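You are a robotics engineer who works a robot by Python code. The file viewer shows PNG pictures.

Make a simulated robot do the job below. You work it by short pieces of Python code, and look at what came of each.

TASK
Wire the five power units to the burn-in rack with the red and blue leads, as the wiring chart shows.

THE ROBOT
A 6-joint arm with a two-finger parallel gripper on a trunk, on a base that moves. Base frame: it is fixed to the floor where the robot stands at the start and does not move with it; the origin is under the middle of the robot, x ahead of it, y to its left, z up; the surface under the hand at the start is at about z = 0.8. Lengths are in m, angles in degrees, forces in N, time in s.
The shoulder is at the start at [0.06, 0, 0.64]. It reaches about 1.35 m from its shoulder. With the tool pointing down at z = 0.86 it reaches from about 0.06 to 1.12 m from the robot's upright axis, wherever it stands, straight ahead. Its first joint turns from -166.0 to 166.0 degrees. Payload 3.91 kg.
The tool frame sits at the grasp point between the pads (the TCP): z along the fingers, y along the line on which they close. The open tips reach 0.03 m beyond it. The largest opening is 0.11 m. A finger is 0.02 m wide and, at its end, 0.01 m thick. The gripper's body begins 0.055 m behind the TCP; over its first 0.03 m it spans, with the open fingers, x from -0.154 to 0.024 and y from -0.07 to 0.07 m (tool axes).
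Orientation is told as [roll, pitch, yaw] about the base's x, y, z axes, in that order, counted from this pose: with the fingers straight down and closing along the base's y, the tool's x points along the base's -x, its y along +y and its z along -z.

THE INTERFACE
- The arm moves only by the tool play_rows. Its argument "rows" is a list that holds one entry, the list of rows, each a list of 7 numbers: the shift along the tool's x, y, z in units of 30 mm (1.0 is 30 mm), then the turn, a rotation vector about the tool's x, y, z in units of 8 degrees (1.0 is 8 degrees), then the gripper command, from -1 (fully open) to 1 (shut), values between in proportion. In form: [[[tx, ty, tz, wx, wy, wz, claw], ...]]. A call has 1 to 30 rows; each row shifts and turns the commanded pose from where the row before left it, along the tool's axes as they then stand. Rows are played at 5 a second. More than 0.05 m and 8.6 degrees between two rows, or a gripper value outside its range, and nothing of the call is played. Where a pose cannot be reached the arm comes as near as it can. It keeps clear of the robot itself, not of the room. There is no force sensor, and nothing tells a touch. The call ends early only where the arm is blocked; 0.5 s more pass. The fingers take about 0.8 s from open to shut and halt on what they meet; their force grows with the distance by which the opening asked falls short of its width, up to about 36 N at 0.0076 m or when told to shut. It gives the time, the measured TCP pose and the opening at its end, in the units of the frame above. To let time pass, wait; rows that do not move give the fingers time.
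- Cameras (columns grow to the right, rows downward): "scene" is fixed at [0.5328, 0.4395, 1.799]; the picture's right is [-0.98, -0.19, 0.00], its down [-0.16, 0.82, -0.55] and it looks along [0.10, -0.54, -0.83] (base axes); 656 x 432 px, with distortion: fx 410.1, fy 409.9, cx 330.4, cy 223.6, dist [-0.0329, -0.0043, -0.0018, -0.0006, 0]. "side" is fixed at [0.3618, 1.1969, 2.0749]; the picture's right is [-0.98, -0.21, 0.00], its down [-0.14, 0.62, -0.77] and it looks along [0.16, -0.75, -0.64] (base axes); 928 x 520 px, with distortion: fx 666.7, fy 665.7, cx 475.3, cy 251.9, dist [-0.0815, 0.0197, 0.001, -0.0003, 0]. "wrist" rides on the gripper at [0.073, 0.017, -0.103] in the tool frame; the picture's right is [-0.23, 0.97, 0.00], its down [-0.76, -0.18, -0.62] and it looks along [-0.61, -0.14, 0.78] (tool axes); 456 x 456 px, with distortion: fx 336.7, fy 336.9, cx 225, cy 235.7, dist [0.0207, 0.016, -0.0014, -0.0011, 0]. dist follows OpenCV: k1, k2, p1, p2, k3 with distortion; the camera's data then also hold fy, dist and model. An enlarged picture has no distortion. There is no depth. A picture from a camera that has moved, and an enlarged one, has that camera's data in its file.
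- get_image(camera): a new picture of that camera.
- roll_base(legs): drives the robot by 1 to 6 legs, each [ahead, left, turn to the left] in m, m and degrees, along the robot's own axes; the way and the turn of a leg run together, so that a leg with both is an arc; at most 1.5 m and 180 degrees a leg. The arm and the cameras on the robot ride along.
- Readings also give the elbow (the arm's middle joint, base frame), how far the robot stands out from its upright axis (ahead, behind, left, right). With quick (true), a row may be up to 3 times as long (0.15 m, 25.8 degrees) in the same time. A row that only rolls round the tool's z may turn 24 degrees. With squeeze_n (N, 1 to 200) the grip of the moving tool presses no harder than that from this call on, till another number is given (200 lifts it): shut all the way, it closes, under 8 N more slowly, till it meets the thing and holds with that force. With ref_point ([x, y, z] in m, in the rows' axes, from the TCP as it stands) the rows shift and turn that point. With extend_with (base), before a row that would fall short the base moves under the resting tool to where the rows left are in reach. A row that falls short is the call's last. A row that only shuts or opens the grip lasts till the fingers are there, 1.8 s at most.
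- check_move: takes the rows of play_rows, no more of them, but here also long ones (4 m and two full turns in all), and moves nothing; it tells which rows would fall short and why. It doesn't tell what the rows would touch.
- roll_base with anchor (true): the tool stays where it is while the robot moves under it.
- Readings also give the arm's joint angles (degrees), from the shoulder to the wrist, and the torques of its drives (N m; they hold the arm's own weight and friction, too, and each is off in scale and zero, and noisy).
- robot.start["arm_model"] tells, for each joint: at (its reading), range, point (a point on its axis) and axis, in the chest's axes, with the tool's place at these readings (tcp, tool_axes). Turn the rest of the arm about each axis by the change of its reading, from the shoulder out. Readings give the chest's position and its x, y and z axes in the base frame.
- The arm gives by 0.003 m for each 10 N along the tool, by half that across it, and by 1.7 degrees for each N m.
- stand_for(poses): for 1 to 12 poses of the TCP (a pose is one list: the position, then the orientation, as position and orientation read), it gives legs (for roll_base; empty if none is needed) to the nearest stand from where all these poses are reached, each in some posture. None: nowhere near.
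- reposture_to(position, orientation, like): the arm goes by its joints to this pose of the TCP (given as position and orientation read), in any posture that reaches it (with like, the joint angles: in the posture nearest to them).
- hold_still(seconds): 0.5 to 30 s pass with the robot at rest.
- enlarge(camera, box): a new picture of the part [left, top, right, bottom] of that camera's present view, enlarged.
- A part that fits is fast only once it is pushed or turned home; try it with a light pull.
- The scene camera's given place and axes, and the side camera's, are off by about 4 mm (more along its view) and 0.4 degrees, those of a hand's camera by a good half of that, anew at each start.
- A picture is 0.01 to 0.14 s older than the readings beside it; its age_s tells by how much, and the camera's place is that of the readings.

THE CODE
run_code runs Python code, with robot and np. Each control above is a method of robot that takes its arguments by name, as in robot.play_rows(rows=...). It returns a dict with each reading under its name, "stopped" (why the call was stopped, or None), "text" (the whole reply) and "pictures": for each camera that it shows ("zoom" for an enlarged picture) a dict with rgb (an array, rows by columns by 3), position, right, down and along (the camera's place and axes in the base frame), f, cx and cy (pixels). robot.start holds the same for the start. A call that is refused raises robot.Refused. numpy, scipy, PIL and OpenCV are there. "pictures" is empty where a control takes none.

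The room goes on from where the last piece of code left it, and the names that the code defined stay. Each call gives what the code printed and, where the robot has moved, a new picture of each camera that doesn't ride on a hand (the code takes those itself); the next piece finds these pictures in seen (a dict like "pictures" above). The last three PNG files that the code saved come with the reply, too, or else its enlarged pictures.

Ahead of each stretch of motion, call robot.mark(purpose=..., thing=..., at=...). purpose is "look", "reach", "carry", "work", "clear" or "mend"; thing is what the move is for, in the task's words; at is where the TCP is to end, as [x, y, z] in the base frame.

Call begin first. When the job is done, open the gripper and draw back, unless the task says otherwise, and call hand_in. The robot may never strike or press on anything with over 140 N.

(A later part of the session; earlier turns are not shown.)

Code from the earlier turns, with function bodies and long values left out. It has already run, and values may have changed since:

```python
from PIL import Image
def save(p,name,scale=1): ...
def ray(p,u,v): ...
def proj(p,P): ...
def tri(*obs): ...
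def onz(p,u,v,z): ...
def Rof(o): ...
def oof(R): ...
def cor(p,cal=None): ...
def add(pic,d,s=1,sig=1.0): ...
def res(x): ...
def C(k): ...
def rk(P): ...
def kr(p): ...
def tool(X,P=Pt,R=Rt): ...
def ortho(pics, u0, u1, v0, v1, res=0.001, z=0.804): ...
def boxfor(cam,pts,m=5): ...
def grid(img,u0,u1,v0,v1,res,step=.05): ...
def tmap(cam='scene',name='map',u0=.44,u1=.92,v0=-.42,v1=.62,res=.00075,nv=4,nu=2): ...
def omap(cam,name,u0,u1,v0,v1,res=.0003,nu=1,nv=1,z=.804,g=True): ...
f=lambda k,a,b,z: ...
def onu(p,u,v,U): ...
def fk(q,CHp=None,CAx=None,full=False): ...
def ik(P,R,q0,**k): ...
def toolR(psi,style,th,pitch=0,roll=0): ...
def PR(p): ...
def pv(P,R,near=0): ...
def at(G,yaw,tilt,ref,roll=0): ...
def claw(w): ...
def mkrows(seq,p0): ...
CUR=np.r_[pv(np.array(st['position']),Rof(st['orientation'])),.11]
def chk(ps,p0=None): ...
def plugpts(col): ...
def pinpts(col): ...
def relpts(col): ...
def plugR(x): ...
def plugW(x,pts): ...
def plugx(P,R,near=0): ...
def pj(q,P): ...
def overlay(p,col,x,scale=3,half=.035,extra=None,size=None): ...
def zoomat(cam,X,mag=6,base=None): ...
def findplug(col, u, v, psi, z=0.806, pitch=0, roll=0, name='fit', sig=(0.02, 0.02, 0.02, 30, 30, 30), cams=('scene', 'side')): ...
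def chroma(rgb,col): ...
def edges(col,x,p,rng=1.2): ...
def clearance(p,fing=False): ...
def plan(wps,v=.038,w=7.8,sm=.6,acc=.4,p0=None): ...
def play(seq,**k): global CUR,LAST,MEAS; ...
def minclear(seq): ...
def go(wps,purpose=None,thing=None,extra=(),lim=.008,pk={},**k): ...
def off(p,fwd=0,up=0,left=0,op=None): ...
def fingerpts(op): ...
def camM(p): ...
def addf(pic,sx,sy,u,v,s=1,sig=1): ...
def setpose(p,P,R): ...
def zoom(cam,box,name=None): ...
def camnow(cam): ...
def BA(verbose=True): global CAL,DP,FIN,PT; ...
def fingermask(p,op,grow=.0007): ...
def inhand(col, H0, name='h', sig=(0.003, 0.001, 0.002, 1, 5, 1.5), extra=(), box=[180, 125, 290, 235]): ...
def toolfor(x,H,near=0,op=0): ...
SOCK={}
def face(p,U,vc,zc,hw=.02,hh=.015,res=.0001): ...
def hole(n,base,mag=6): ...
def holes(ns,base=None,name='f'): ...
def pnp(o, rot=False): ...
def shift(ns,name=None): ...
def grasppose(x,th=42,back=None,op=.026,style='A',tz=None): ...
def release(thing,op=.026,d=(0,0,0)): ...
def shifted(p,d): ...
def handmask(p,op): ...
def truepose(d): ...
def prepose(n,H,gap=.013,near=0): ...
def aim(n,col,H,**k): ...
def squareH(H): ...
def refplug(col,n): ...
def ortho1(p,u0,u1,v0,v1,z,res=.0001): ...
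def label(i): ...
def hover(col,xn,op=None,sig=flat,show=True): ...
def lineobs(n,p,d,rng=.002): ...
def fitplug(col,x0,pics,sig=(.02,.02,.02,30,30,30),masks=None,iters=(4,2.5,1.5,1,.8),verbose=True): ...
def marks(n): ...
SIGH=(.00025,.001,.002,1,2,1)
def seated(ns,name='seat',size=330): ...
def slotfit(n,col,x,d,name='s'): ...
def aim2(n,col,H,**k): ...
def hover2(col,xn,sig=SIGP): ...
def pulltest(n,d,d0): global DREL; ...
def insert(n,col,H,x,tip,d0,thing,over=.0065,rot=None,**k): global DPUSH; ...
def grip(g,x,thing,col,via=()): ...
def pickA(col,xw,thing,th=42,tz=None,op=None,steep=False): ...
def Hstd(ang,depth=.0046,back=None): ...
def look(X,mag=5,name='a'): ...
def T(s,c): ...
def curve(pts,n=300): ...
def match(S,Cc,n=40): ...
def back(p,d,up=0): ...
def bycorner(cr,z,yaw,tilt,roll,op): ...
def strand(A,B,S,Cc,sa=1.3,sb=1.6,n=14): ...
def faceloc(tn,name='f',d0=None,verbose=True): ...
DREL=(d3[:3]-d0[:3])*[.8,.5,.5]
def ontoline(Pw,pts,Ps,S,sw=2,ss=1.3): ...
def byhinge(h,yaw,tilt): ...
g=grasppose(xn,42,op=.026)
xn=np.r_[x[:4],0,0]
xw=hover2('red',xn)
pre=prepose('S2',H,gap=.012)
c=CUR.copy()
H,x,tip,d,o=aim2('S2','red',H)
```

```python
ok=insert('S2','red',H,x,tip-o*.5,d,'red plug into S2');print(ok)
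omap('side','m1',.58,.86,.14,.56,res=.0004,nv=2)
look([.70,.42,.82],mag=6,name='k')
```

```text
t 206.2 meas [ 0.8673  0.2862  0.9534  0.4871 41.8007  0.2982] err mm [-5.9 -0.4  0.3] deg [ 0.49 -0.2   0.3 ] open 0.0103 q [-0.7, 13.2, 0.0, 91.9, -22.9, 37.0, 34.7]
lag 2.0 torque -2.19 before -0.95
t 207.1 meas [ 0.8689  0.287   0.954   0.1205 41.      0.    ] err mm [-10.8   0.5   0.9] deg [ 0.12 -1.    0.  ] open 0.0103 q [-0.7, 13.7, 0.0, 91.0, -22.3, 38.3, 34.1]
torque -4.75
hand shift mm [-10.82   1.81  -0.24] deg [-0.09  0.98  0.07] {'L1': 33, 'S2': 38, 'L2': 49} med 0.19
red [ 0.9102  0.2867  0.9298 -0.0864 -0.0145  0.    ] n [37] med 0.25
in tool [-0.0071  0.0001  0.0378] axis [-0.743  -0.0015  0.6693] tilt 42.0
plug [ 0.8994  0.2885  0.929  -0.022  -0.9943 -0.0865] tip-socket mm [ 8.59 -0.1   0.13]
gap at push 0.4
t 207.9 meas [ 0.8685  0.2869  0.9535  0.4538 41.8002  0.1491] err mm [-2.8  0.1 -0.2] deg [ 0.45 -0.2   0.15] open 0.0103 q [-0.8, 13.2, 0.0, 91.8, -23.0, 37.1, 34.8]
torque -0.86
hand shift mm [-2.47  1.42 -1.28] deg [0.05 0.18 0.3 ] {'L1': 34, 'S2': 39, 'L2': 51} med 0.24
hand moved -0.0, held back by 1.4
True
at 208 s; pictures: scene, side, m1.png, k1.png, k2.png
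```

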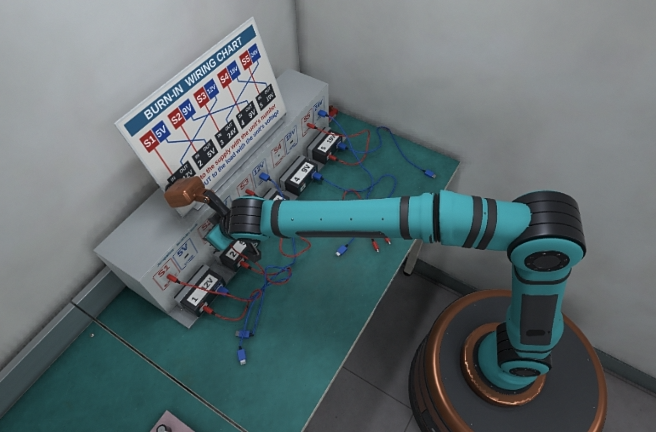

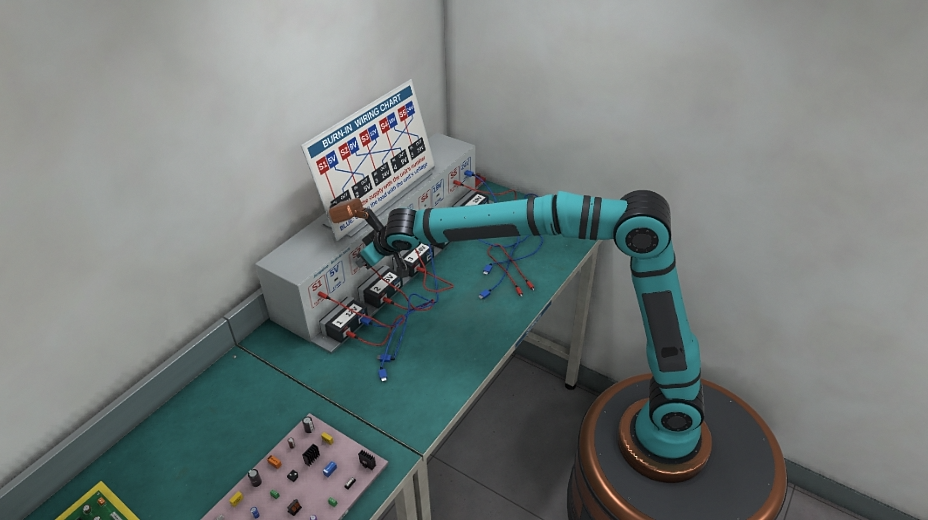

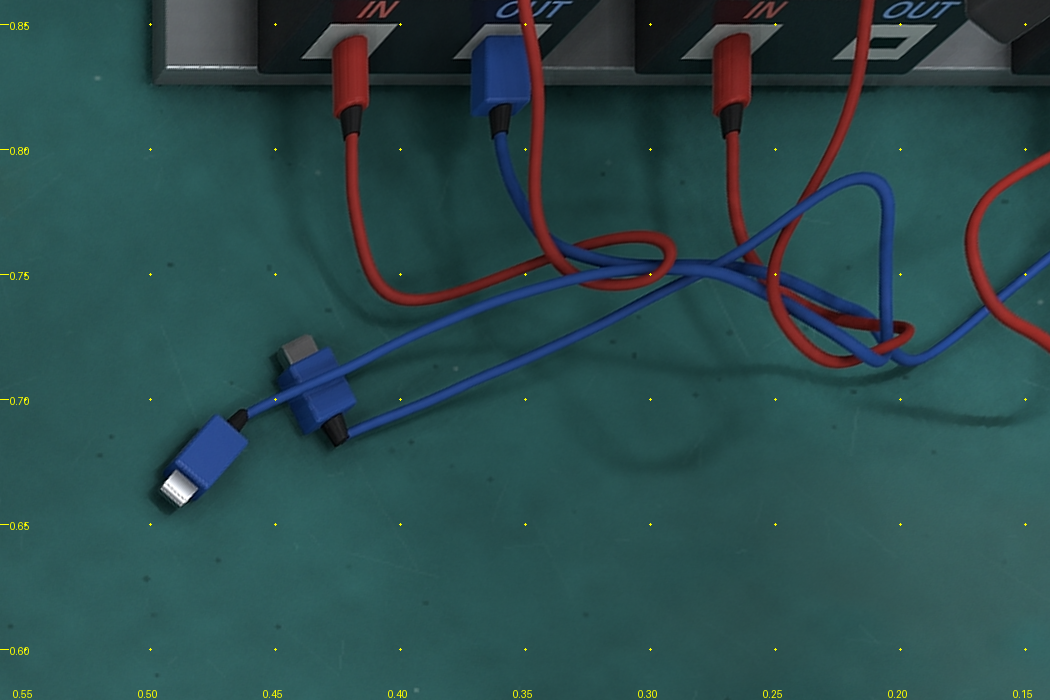

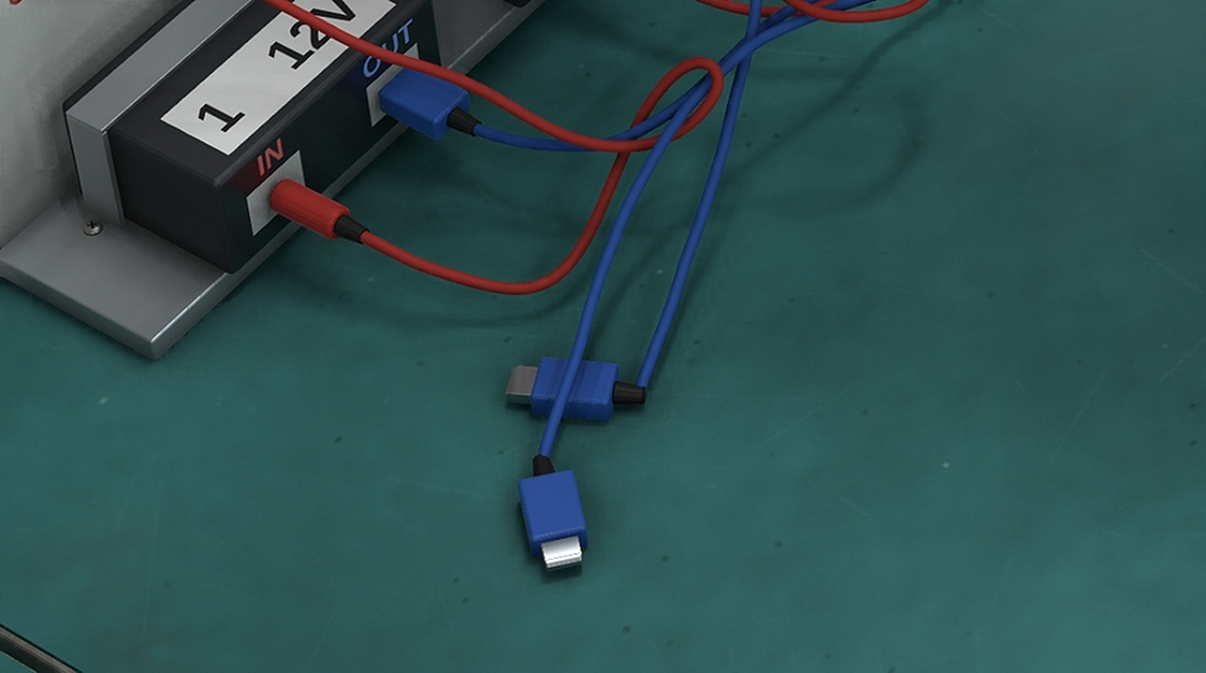

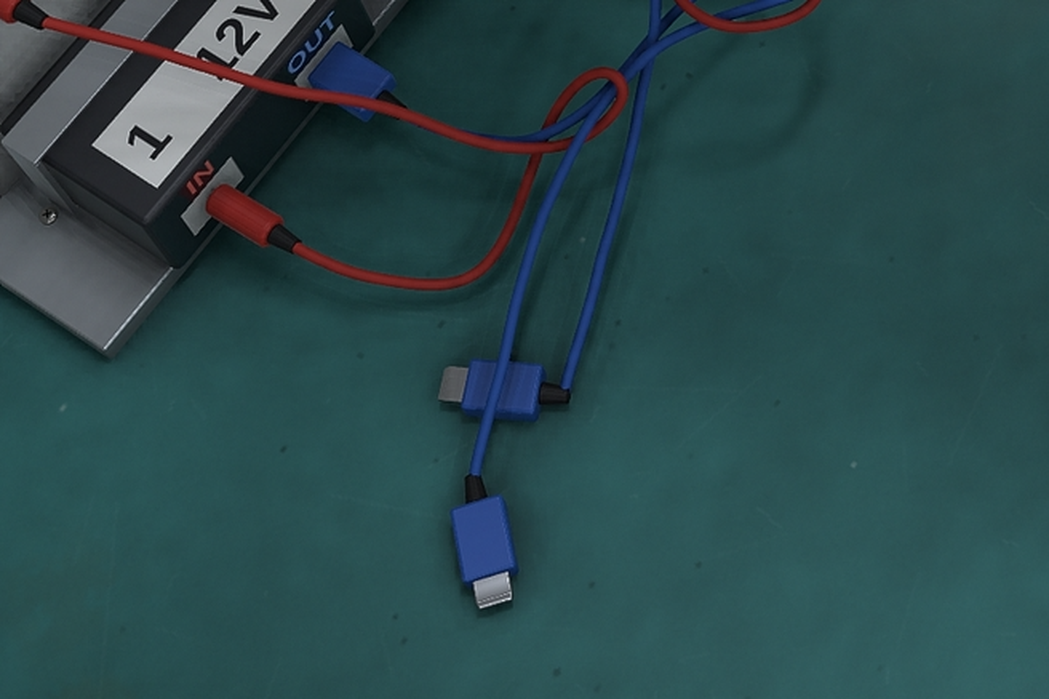

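```python
x,im,pics=findplug('blue',.678,.478,137,z=.8045)
xn=np.r_[x[:4],0,0];g=grasppose(xn,40,op=.03);print(g,clearance(g))
release('red plug in S2',op=.026,d=DREL);c=CUR.copy()
go([off(c,-.025,.03),[.76,.36,1.0,45,40,0,.03],[.70,.445,.94,115,40,0,.03],off(g,-.006,.05),off(g,-.004,.02)],'reach','blue plug for the 5V load socket',w=8.3,sm=1.2)
xw=hover2('blue',xn)
save(robot.get_image(camera='wrist')['pictures']['wrist'],'w.png',2)
```

```text
blue [  0.6672   0.4867   0.8047 138.612    0.4824   0.276 ] n [97, 90] med 0.32
[  0.6896   0.4669   0.8289 138.612   40.       0.       0.03  ] {'table': 0.046417144964674306, 'wall': 0.6973498155086161, 'units': 0.027208354898553777, 'rack': 0.036365961922026124, 'chart': 0.05969365766523383}
t 208.6 meas [ 0.8702  0.2865  0.954  -0.0462 41.8002  0.1491] err mm [-2.2 -0.3  0.3] deg [-0.05 -0.2   0.15] open 0.0264 q [-0.8, 13.3, 0.0, 91.6, -23.5, 37.4, 35.4]
19 rows {'table': 0.066, 'wall': 0.579, 'units': 0.024, 'rack': 0.033, 'chart': 0.029} {'table': 0.0195, 'units': 0.0756, 'rack': 0.0095}
t 212.9 meas [  0.6882   0.4642   0.8488 138.7848  40.       0.0766] err mm [-4.4 -0.1 -0.1] deg [0.17 0.   0.08] open 0.0295 q [-5.3, 23.8, 0.0, 87.2, 36.3, 87.4, -120.7]
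blue [  0.67     0.4873   0.8048 138.3987   0.6826  -0.4778] n [96] med 0.13
at 213 s; pictures: scene, side, fit.png, h.png, w.png
```

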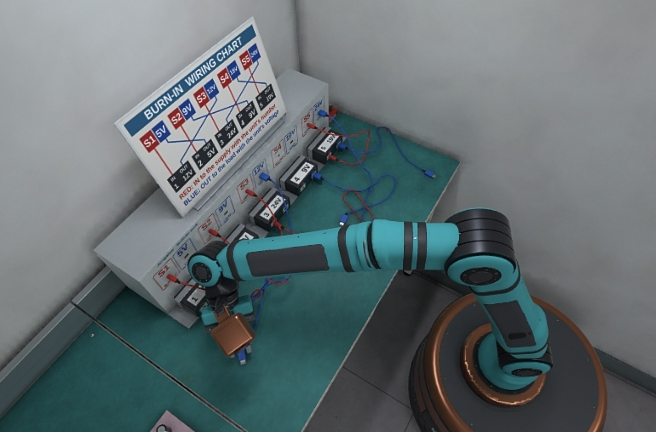

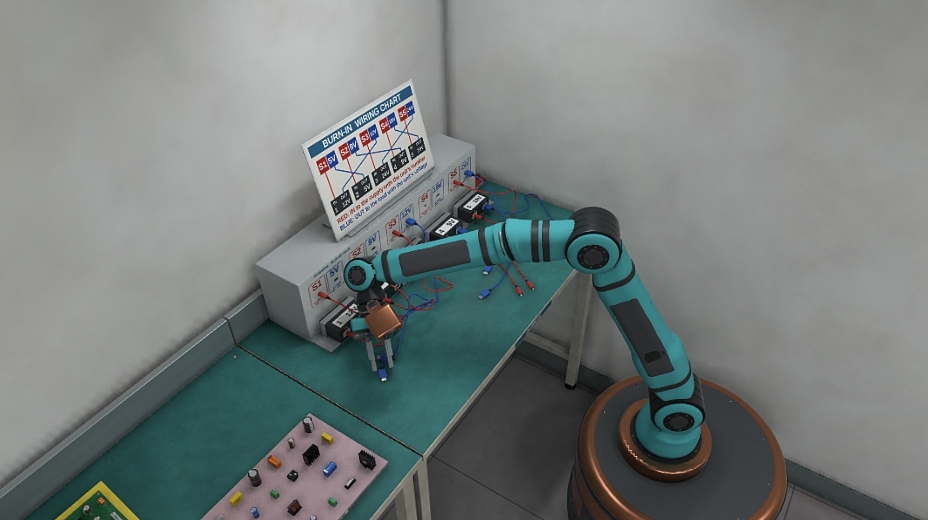

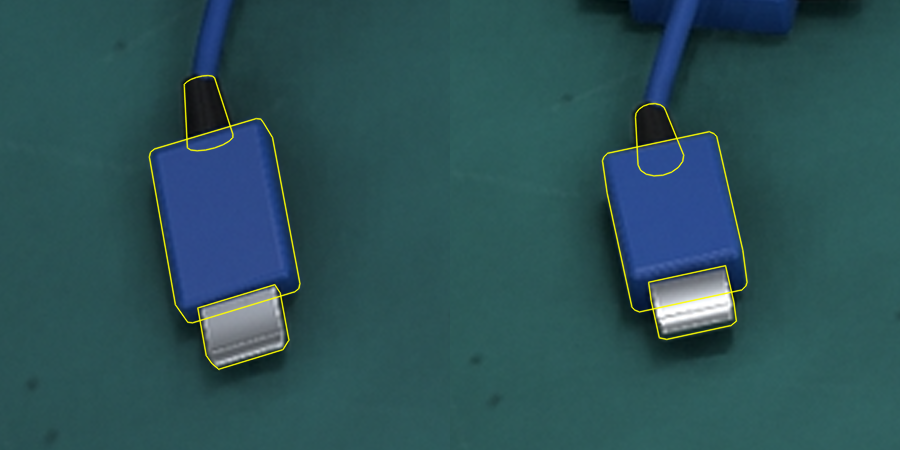

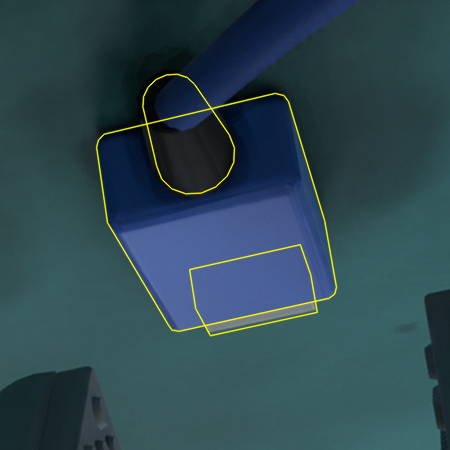

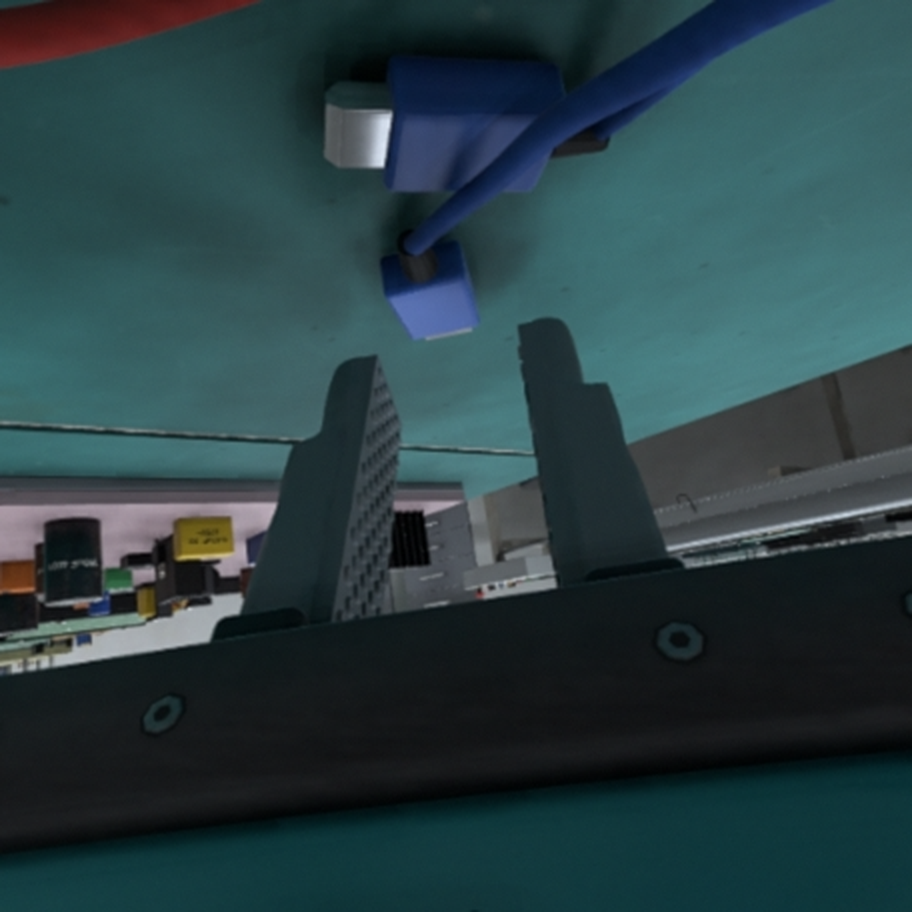

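```python
xw[4]=0
H=pickA('blue',xw,'blue plug for the 5V load socket',th=40,tz=xw[2]-.0046,op=.028)
H2,x,_=inhand('blue',H,name='h0',sig=SIGH);H=squareH(H2)
look([.77,.40,.86],mag=6,name='k')
```

```text
({'table': 0.047, 'wall': 0.695, 'units': 0.024, 'rack': 0.033, 'chart': 0.058}, {'table': 0.0002, 'units': 0.0785, 'rack': 0.1535})
t 214.4 meas [  0.6895   0.4662   0.8289 138.7922  39.9002  -0.1534] err mm [-2.9 -1.2 -0.7] deg [ 0.39 -0.1  -0.15] open 0.0167 q [-5.5, 24.4, 0.0, 88.3, 36.5, 85.7, -121.7]
blue [  0.6701   0.4873   0.8046 138.5392   0.7924   0.1406] n [54] med 0.11
in tool [-0.0068 -0.      0.0384] axis [-0.7749  0.0025  0.6321] tilt 39.2
at 214 s; pictures: scene, side, h0.png, k1.png, k2.png
```

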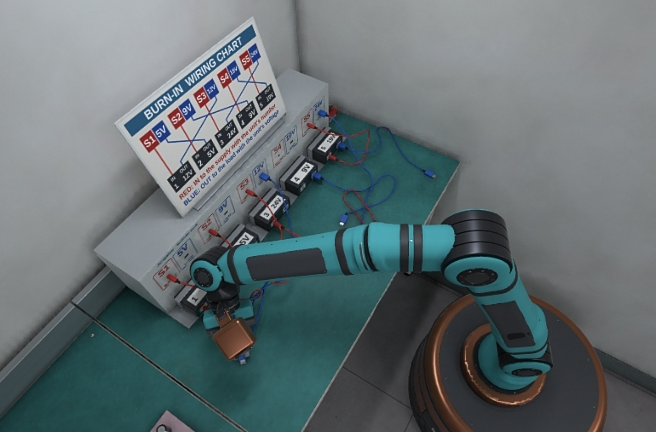

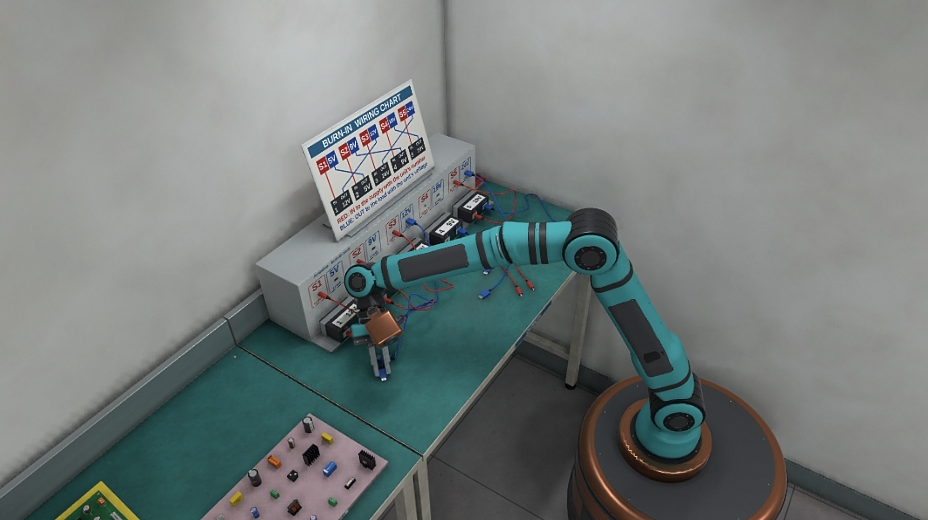

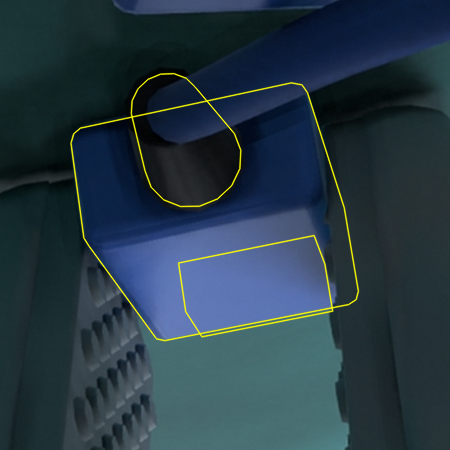

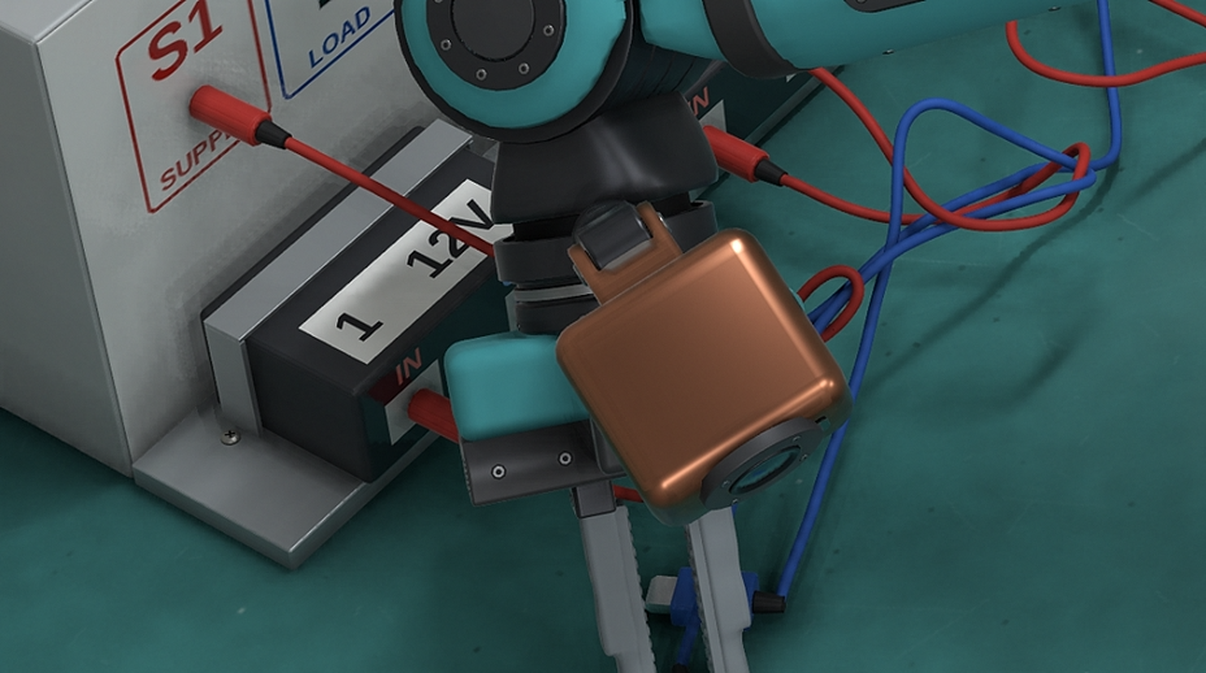

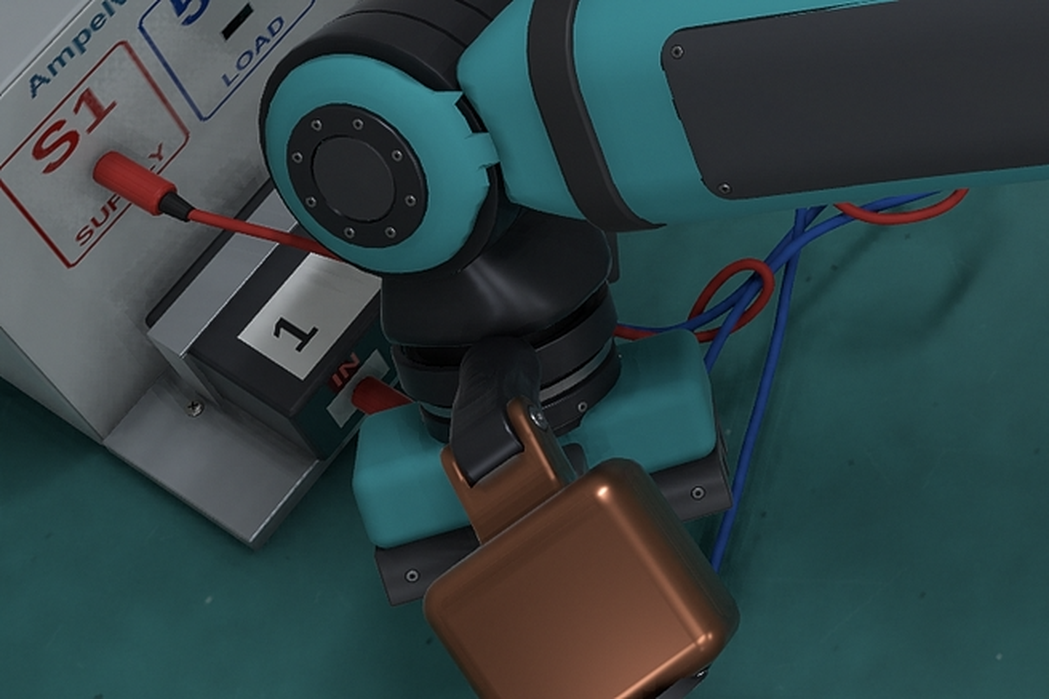

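```python
pre=prepose('L1',H,gap=.0115);T_=pre[4];print(pre,clearance(pre))
go([[.694,.462,.895,130,T_,0,0],[.725,.43,.95,70,T_,0,0],[.795,.388,.955,12,T_,0,0],off(pre,-.02,0),pre],'carry','blue lead to the 5V load socket',v=.022,w=8.3,sm=1.2)
H,x,tip,d,o=aim2('L1','blue',H)
Image.open('h.png').save('h1.png');look([.74,.36,.84],mag=5,name='k')
```

```text
[ 0.8587  0.3746  0.9541  0.     39.2076  0.      0.    ] {'table': 0.17338226976112459, 'wall': 0.7026, 'units': 0.11638226976112465, 'rack': 0.04493853234542711, 'chart': 0.02214934304657357}
21 rows {'table': 0.056, 'wall': 0.624, 'units': 0.027, 'rack': 0.036, 'chart': 0.022} {'table': 0.0088, 'units': 0.0651, 'rack': 0.0136}
t 219.2 meas [ 0.8548  0.3741  0.9544  0.1574 39.1    -0.0776] err mm [-3.9 -0.5  0.3] deg [ 0.16 -0.11 -0.08] open 0.0167 q [-7.2, 16.1, 0.0, 87.0, -25.0, 43.7, 40.7]
hand shift mm [-4.33  0.65 -0.78] deg [ 0.04 -0.02  0.43] {'S1': 58, 'L1': 24, 'S2': 65} med 0.3
blue [0.8883 0.3749 0.9287 1.1137 0.6474 0.1962] n [65] med 0.18
in tool [-0.0069  0.0003  0.0384] axis [-0.7818  0.0194  0.6232] tilt 38.6
plug [0.884  0.3757 0.9279 1.5388 0.6646 0.2345] tip-socket mm [-6.79  1.38 -0.68]
socket off model mm [ 0.   -0.05  0.15] score 1117
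tip-hole [-6.79  1.43 -0.83]
at 219 s; pictures: scene, side, h1.png, k1.png, k2.png
```

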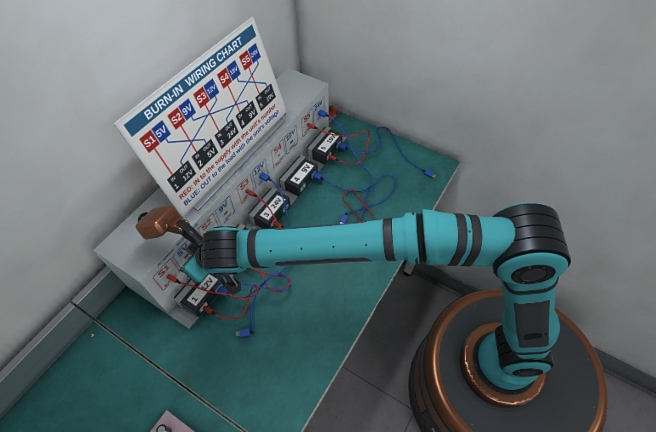

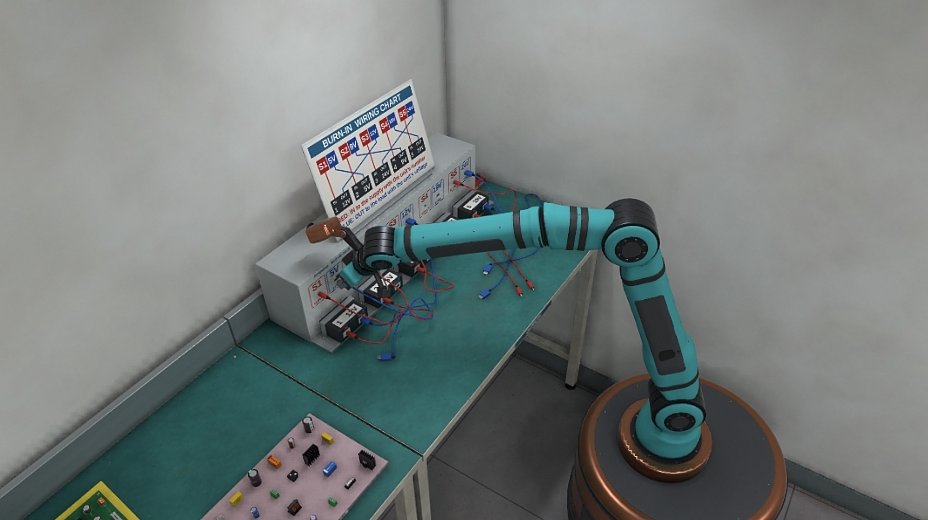

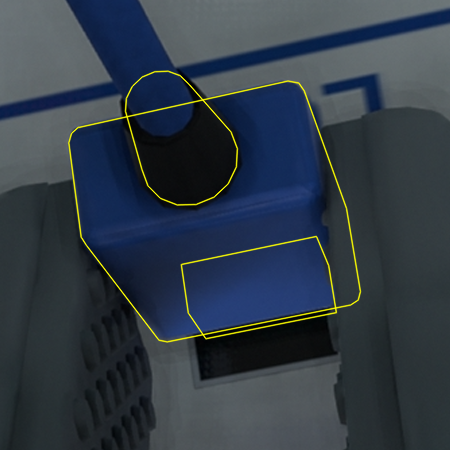

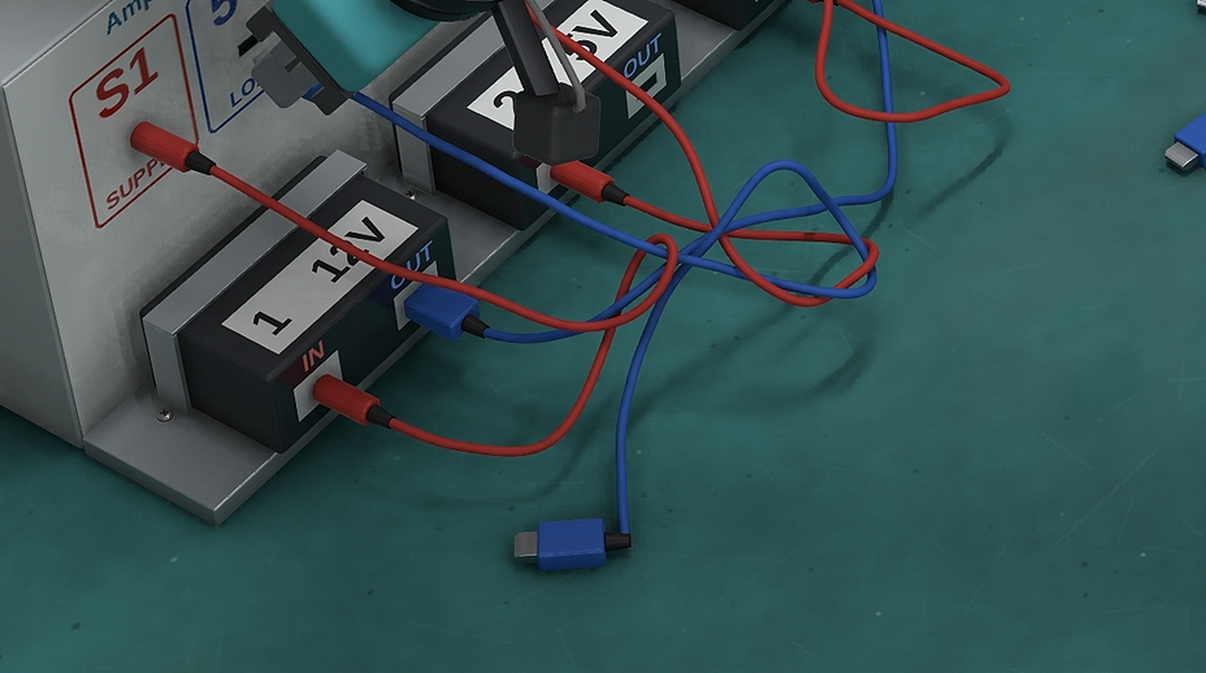

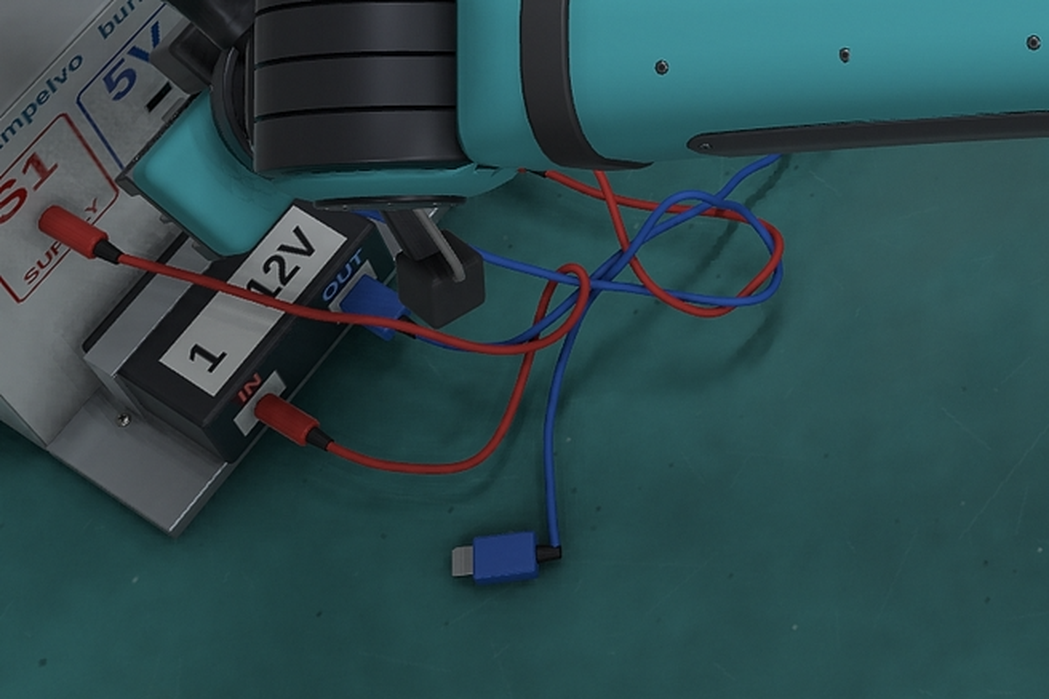

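```python
P,R=truepose(d);xa=plugx(P+R@H2[0],R@H2[1]);tipa=rk(plugW(xa,[[.009,0,0]])[0]);print(((tipa-o-SOCK['L1'])*1e3).round(2))
ok=insert('L1','blue',H,x,(tip+tipa)/2-o,d,'blue plug into the 5V load socket');print(ok)
x,im,pics=findplug('blue',.705,.432,30,z=.8045)
look([.73,.28,.85],mag=5,name='k')
```

```text
[-6.83  0.97 -0.92]
t 220.7 meas [ 0.867   0.3729  0.9554  0.0963 38.4002 -0.1567] err mm [-7.5 -0.5  0.4] deg [ 0.1  -0.81 -0.16] open 0.0167 q [-6.6, 17.4, 0.0, 85.0, -23.8, 44.6, 39.1]
lag 3.2 torque -2.83 before -0.83
t 221.6 meas [ 0.8713  0.374   0.9556 -0.065  38.2004 -0.2358] err mm [-9.7  0.6  0.6] deg [-0.07 -1.01 -0.24] open 0.0167 q [-6.5, 17.9, 0.0, 84.2, -23.6, 45.2, 39.0]
torque -4.11
hand shift mm [-10.14   1.06   0.02] deg [-0.13  0.97  0.22] {'S1': 48, 'L1': 27, 'S2': 65} med 0.21
blue [0.9107 0.3737 0.9293 1.1159 0.1516 0.1357] n [65] med 0.11
in tool [-0.0068  0.0003  0.0386] axis [-0.7764  0.0195  0.63  ] tilt 39.0
plug [ 0.9005  0.3748  0.9288  1.3373 -0.8239  0.0264] tip-socket mm [9.71 0.44 0.01]
gap at push -0.7
t 222.4 meas [ 0.871   0.3738  0.9551  0.2836 39.1     0.0776] err mm [-2.8  0.2 -0.3] deg [ 0.28 -0.11  0.08] open 0.0167 q [-6.6, 17.4, 0.0, 85.1, -24.3, 44.0, 39.5]
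torque -0.75
hand shift mm [-2.92  0.77 -0.9 ] deg [0.06 0.1  0.43] {'S1': 53, 'L1': 28, 'S2': 67} med 0.28
hand moved 0.0, held back by 1.4
True
blue [ 0.7147  0.4385  0.8037 38.3799 -0.3806  0.0521] n [97, 95] med 0.21
at 222 s; pictures: scene, side, fit.png, k1.png, k2.png
```

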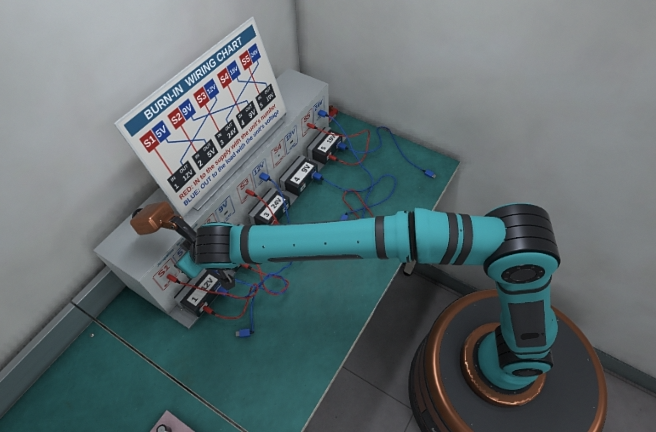

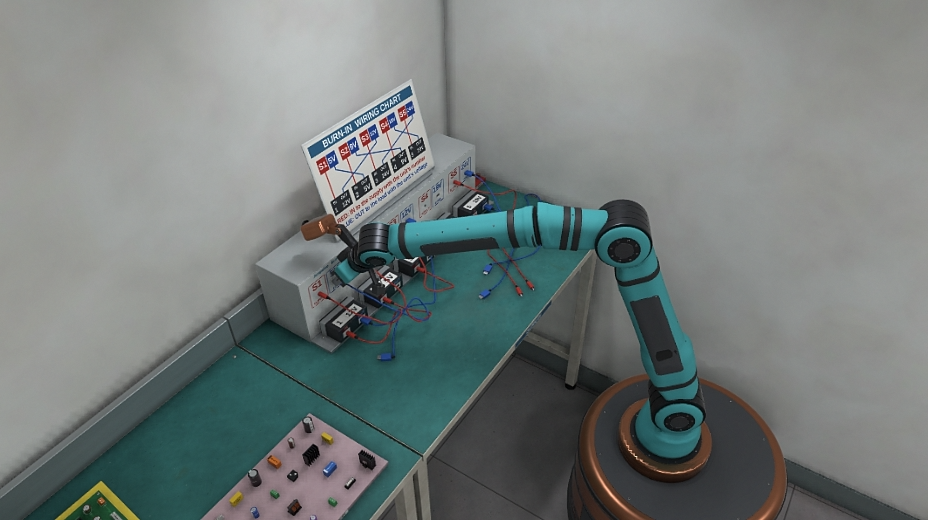

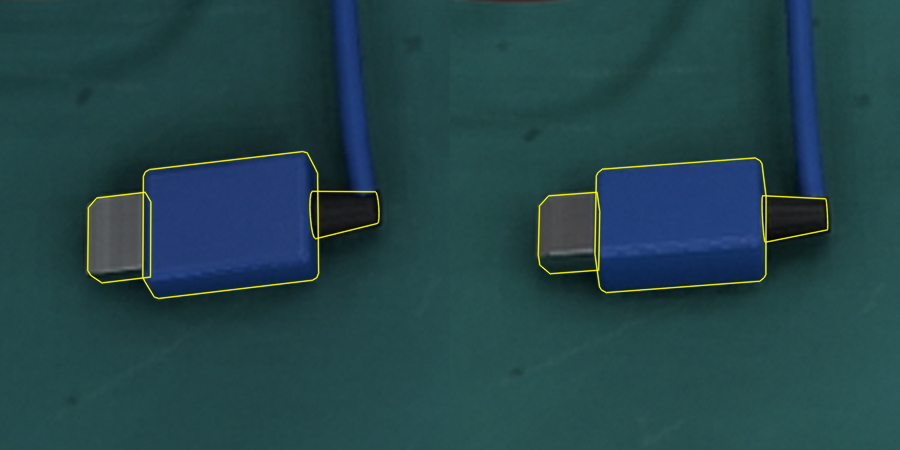

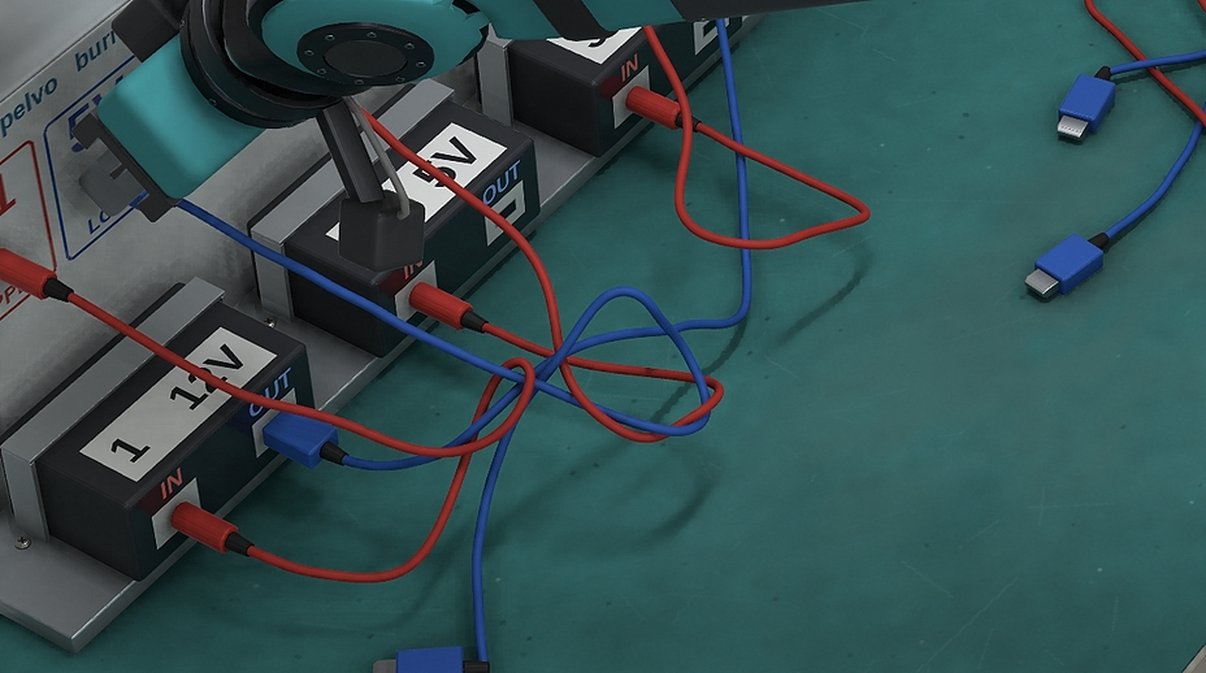

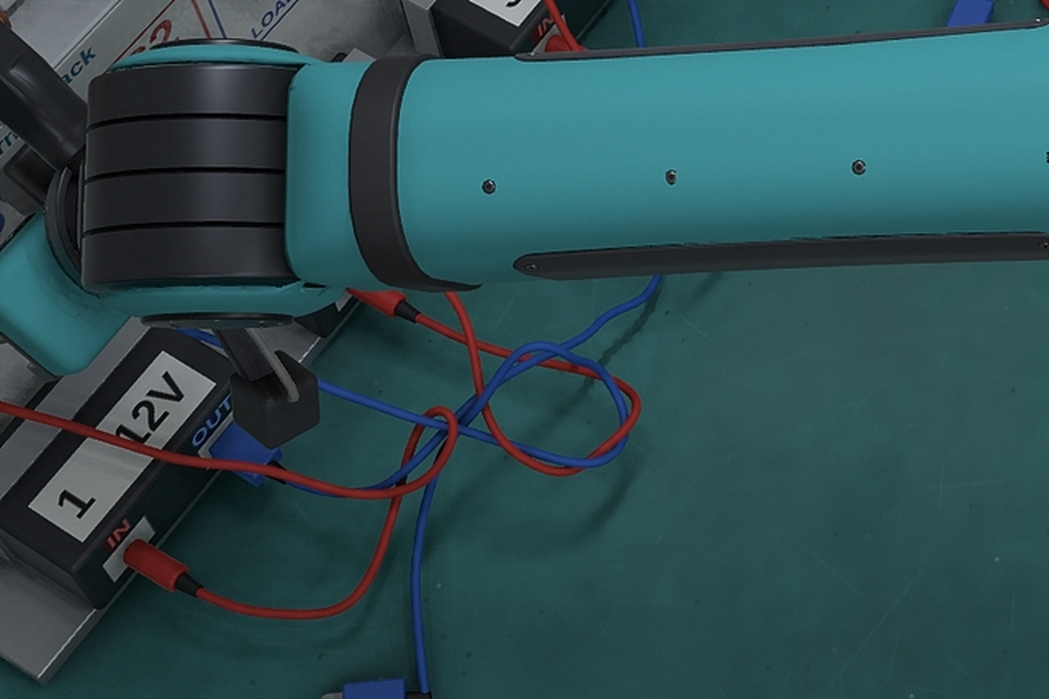

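```python
def seatfit(n,extra=None):
    col='red' if n[0] in 'IS' else 'blue';xs=np.r_[SOCK[n],0,0,0];pics=[zoomat(c_,kr(xs[:3])) for c_ in ['scene','side']]
    if extra is not None: pics.append(extra)
    x_=fitplug(col,xs,pics,(.003,.001,.001,10,10,10),iters=(2,1.5,1,.8),verbose=False);print(n,'off mm',((x_[:3]-SOCK[n])*1e3).round(2),'deg',x_[3:].round(1))
    return x_,np.vstack([overlay(p,col,x_,half=.028,size=330) for p in pics[:2]])
save(np.hstack([seatfit(n)[1] for n in['I1','S1','O1','I2']]),'seat.png')
d_=faceloc('L1',name=None);z=shifted(zoomat('wrist',kr(SOCK['S1']+[-.013,0,0]),4),d_);z['cam']='none'
xs=fitplug('red',np.r_[SOCK['S1'],0,0,0],[z],(.003,.0003,.0003,10,10,10),iters=(2,1.5,1,.8));print((xs[:3]-SOCK['S1'])*1e3);save(overlay(z,'red',xs,half=.028,size=700),'h.png')
```

```text
I1 off mm [-0.55 -0.14 -0.33] deg [ 1.8 -0.6  0. ]
S1 off mm [ 0.48 -0.51 -0.74] deg [ 1.4 -1.4  0. ]
O1 off mm [-0.14  0.5  -0.  ] deg [-0.4 -1.4 -0.9]
I2 off mm [ 0.66 -0.48 -0.38] deg [-0.3 -1.1 -0. ]
hand shift mm [-2.92  0.77 -0.91] deg [0.06 0.1  0.43] {'S1': 53, 'L1': 28, 'S2': 67} med 0.25
red [ 0.9     0.4385  0.9285  2.9739  1.5518 -0.    ] n [67] med 0.14
[ 0.2393 -0.0923 -0.2062]
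at 222 s; pictures: seat.png, h.png
```

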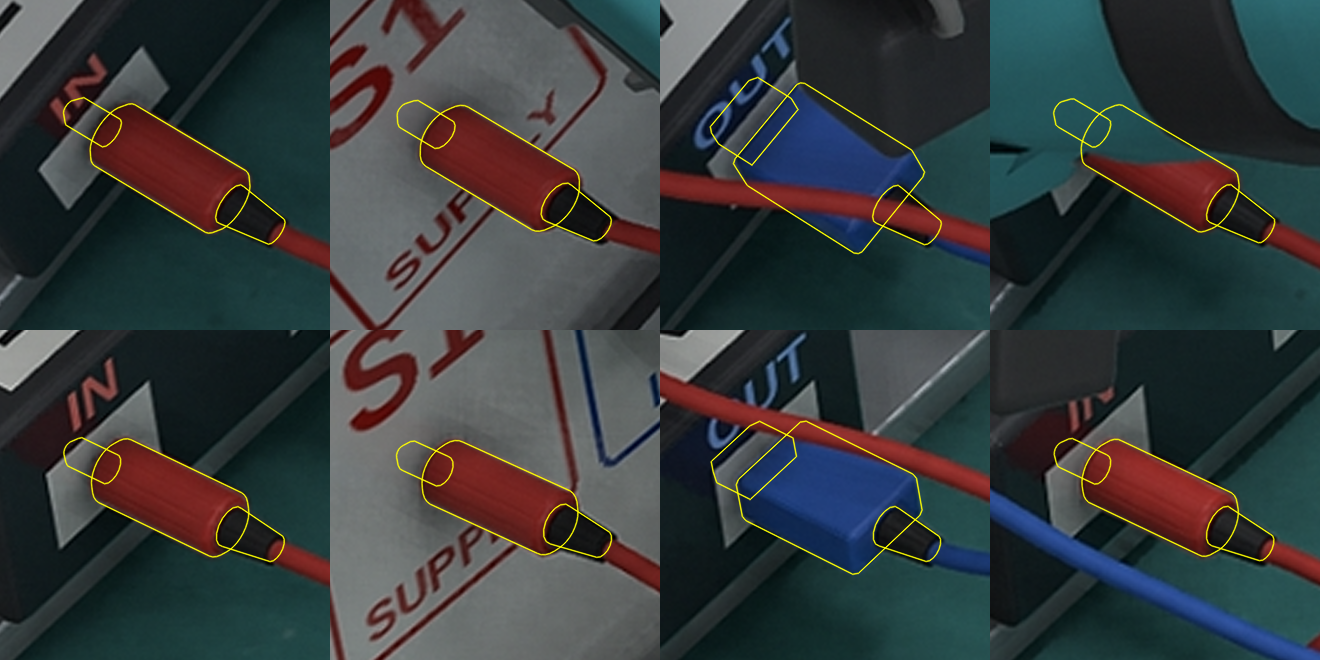

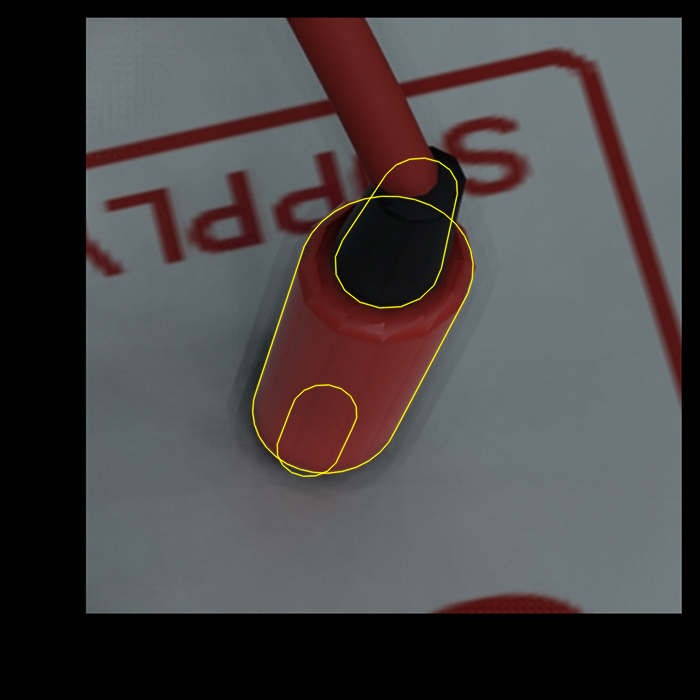

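```python
xn=np.r_[x[:4],0,0];g=grasppose(xn,37,op=.03);print(g,clearance(g))
release('blue plug in the 5V load socket',op=.03,d=DREL);c=CUR.copy()
go([off(c,-.025,.028),[.76,.395,.97,15,38,0,.03],off(g,-.006,.065),off(g,-.004,.02)],'reach','blue plug for unit 2 OUT',w=8.3,sm=1.2)
xw=hover2('blue',xn)
save(robot.get_image(camera='wrist')['pictures']['wrist'],'w.png',2)
```

```text
[ 0.692   0.4205  0.8295 38.3799 37.      0.      0.03  ] {'table': 0.05359603714756811, 'wall': 0.6627712615037347, 'units': 0.10041403709006669, 'rack': 0.1035930657267945, 'chart': 0.12125777561736628}
t 223.1 meas [ 0.8709  0.3743  0.9553  0.2836 39.1     0.0776] err mm [-4.   0.6 -0. ] deg [ 0.28 -0.11  0.08] open 0.0307 q [-6.6, 17.4, 0.0, 85.0, -24.3, 44.1, 39.6]
9 rows {'table': 0.074, 'wall': 0.66, 'units': 0.1, 'rack': 0.041, 'chart': 0.019} {'table': 0.0195, 'units': 0.0639, 'rack': 0.0095}
t 225.5 meas [ 0.6854  0.4187  0.8496 38.3805 36.9     0.08  ] err mm [-3.5  0.7  0.1] deg [ 0.   -0.1   0.08] open 0.0307 q [-10.4, 6.1, 0.0, 110.9, 9.8, 26.4, -14.6]
blue [ 0.7175  0.4388  0.8044 38.1405  0.1943 -0.0829] n [87] med 0.13
at 225 s; pictures: scene, side, h.png, w.png
```

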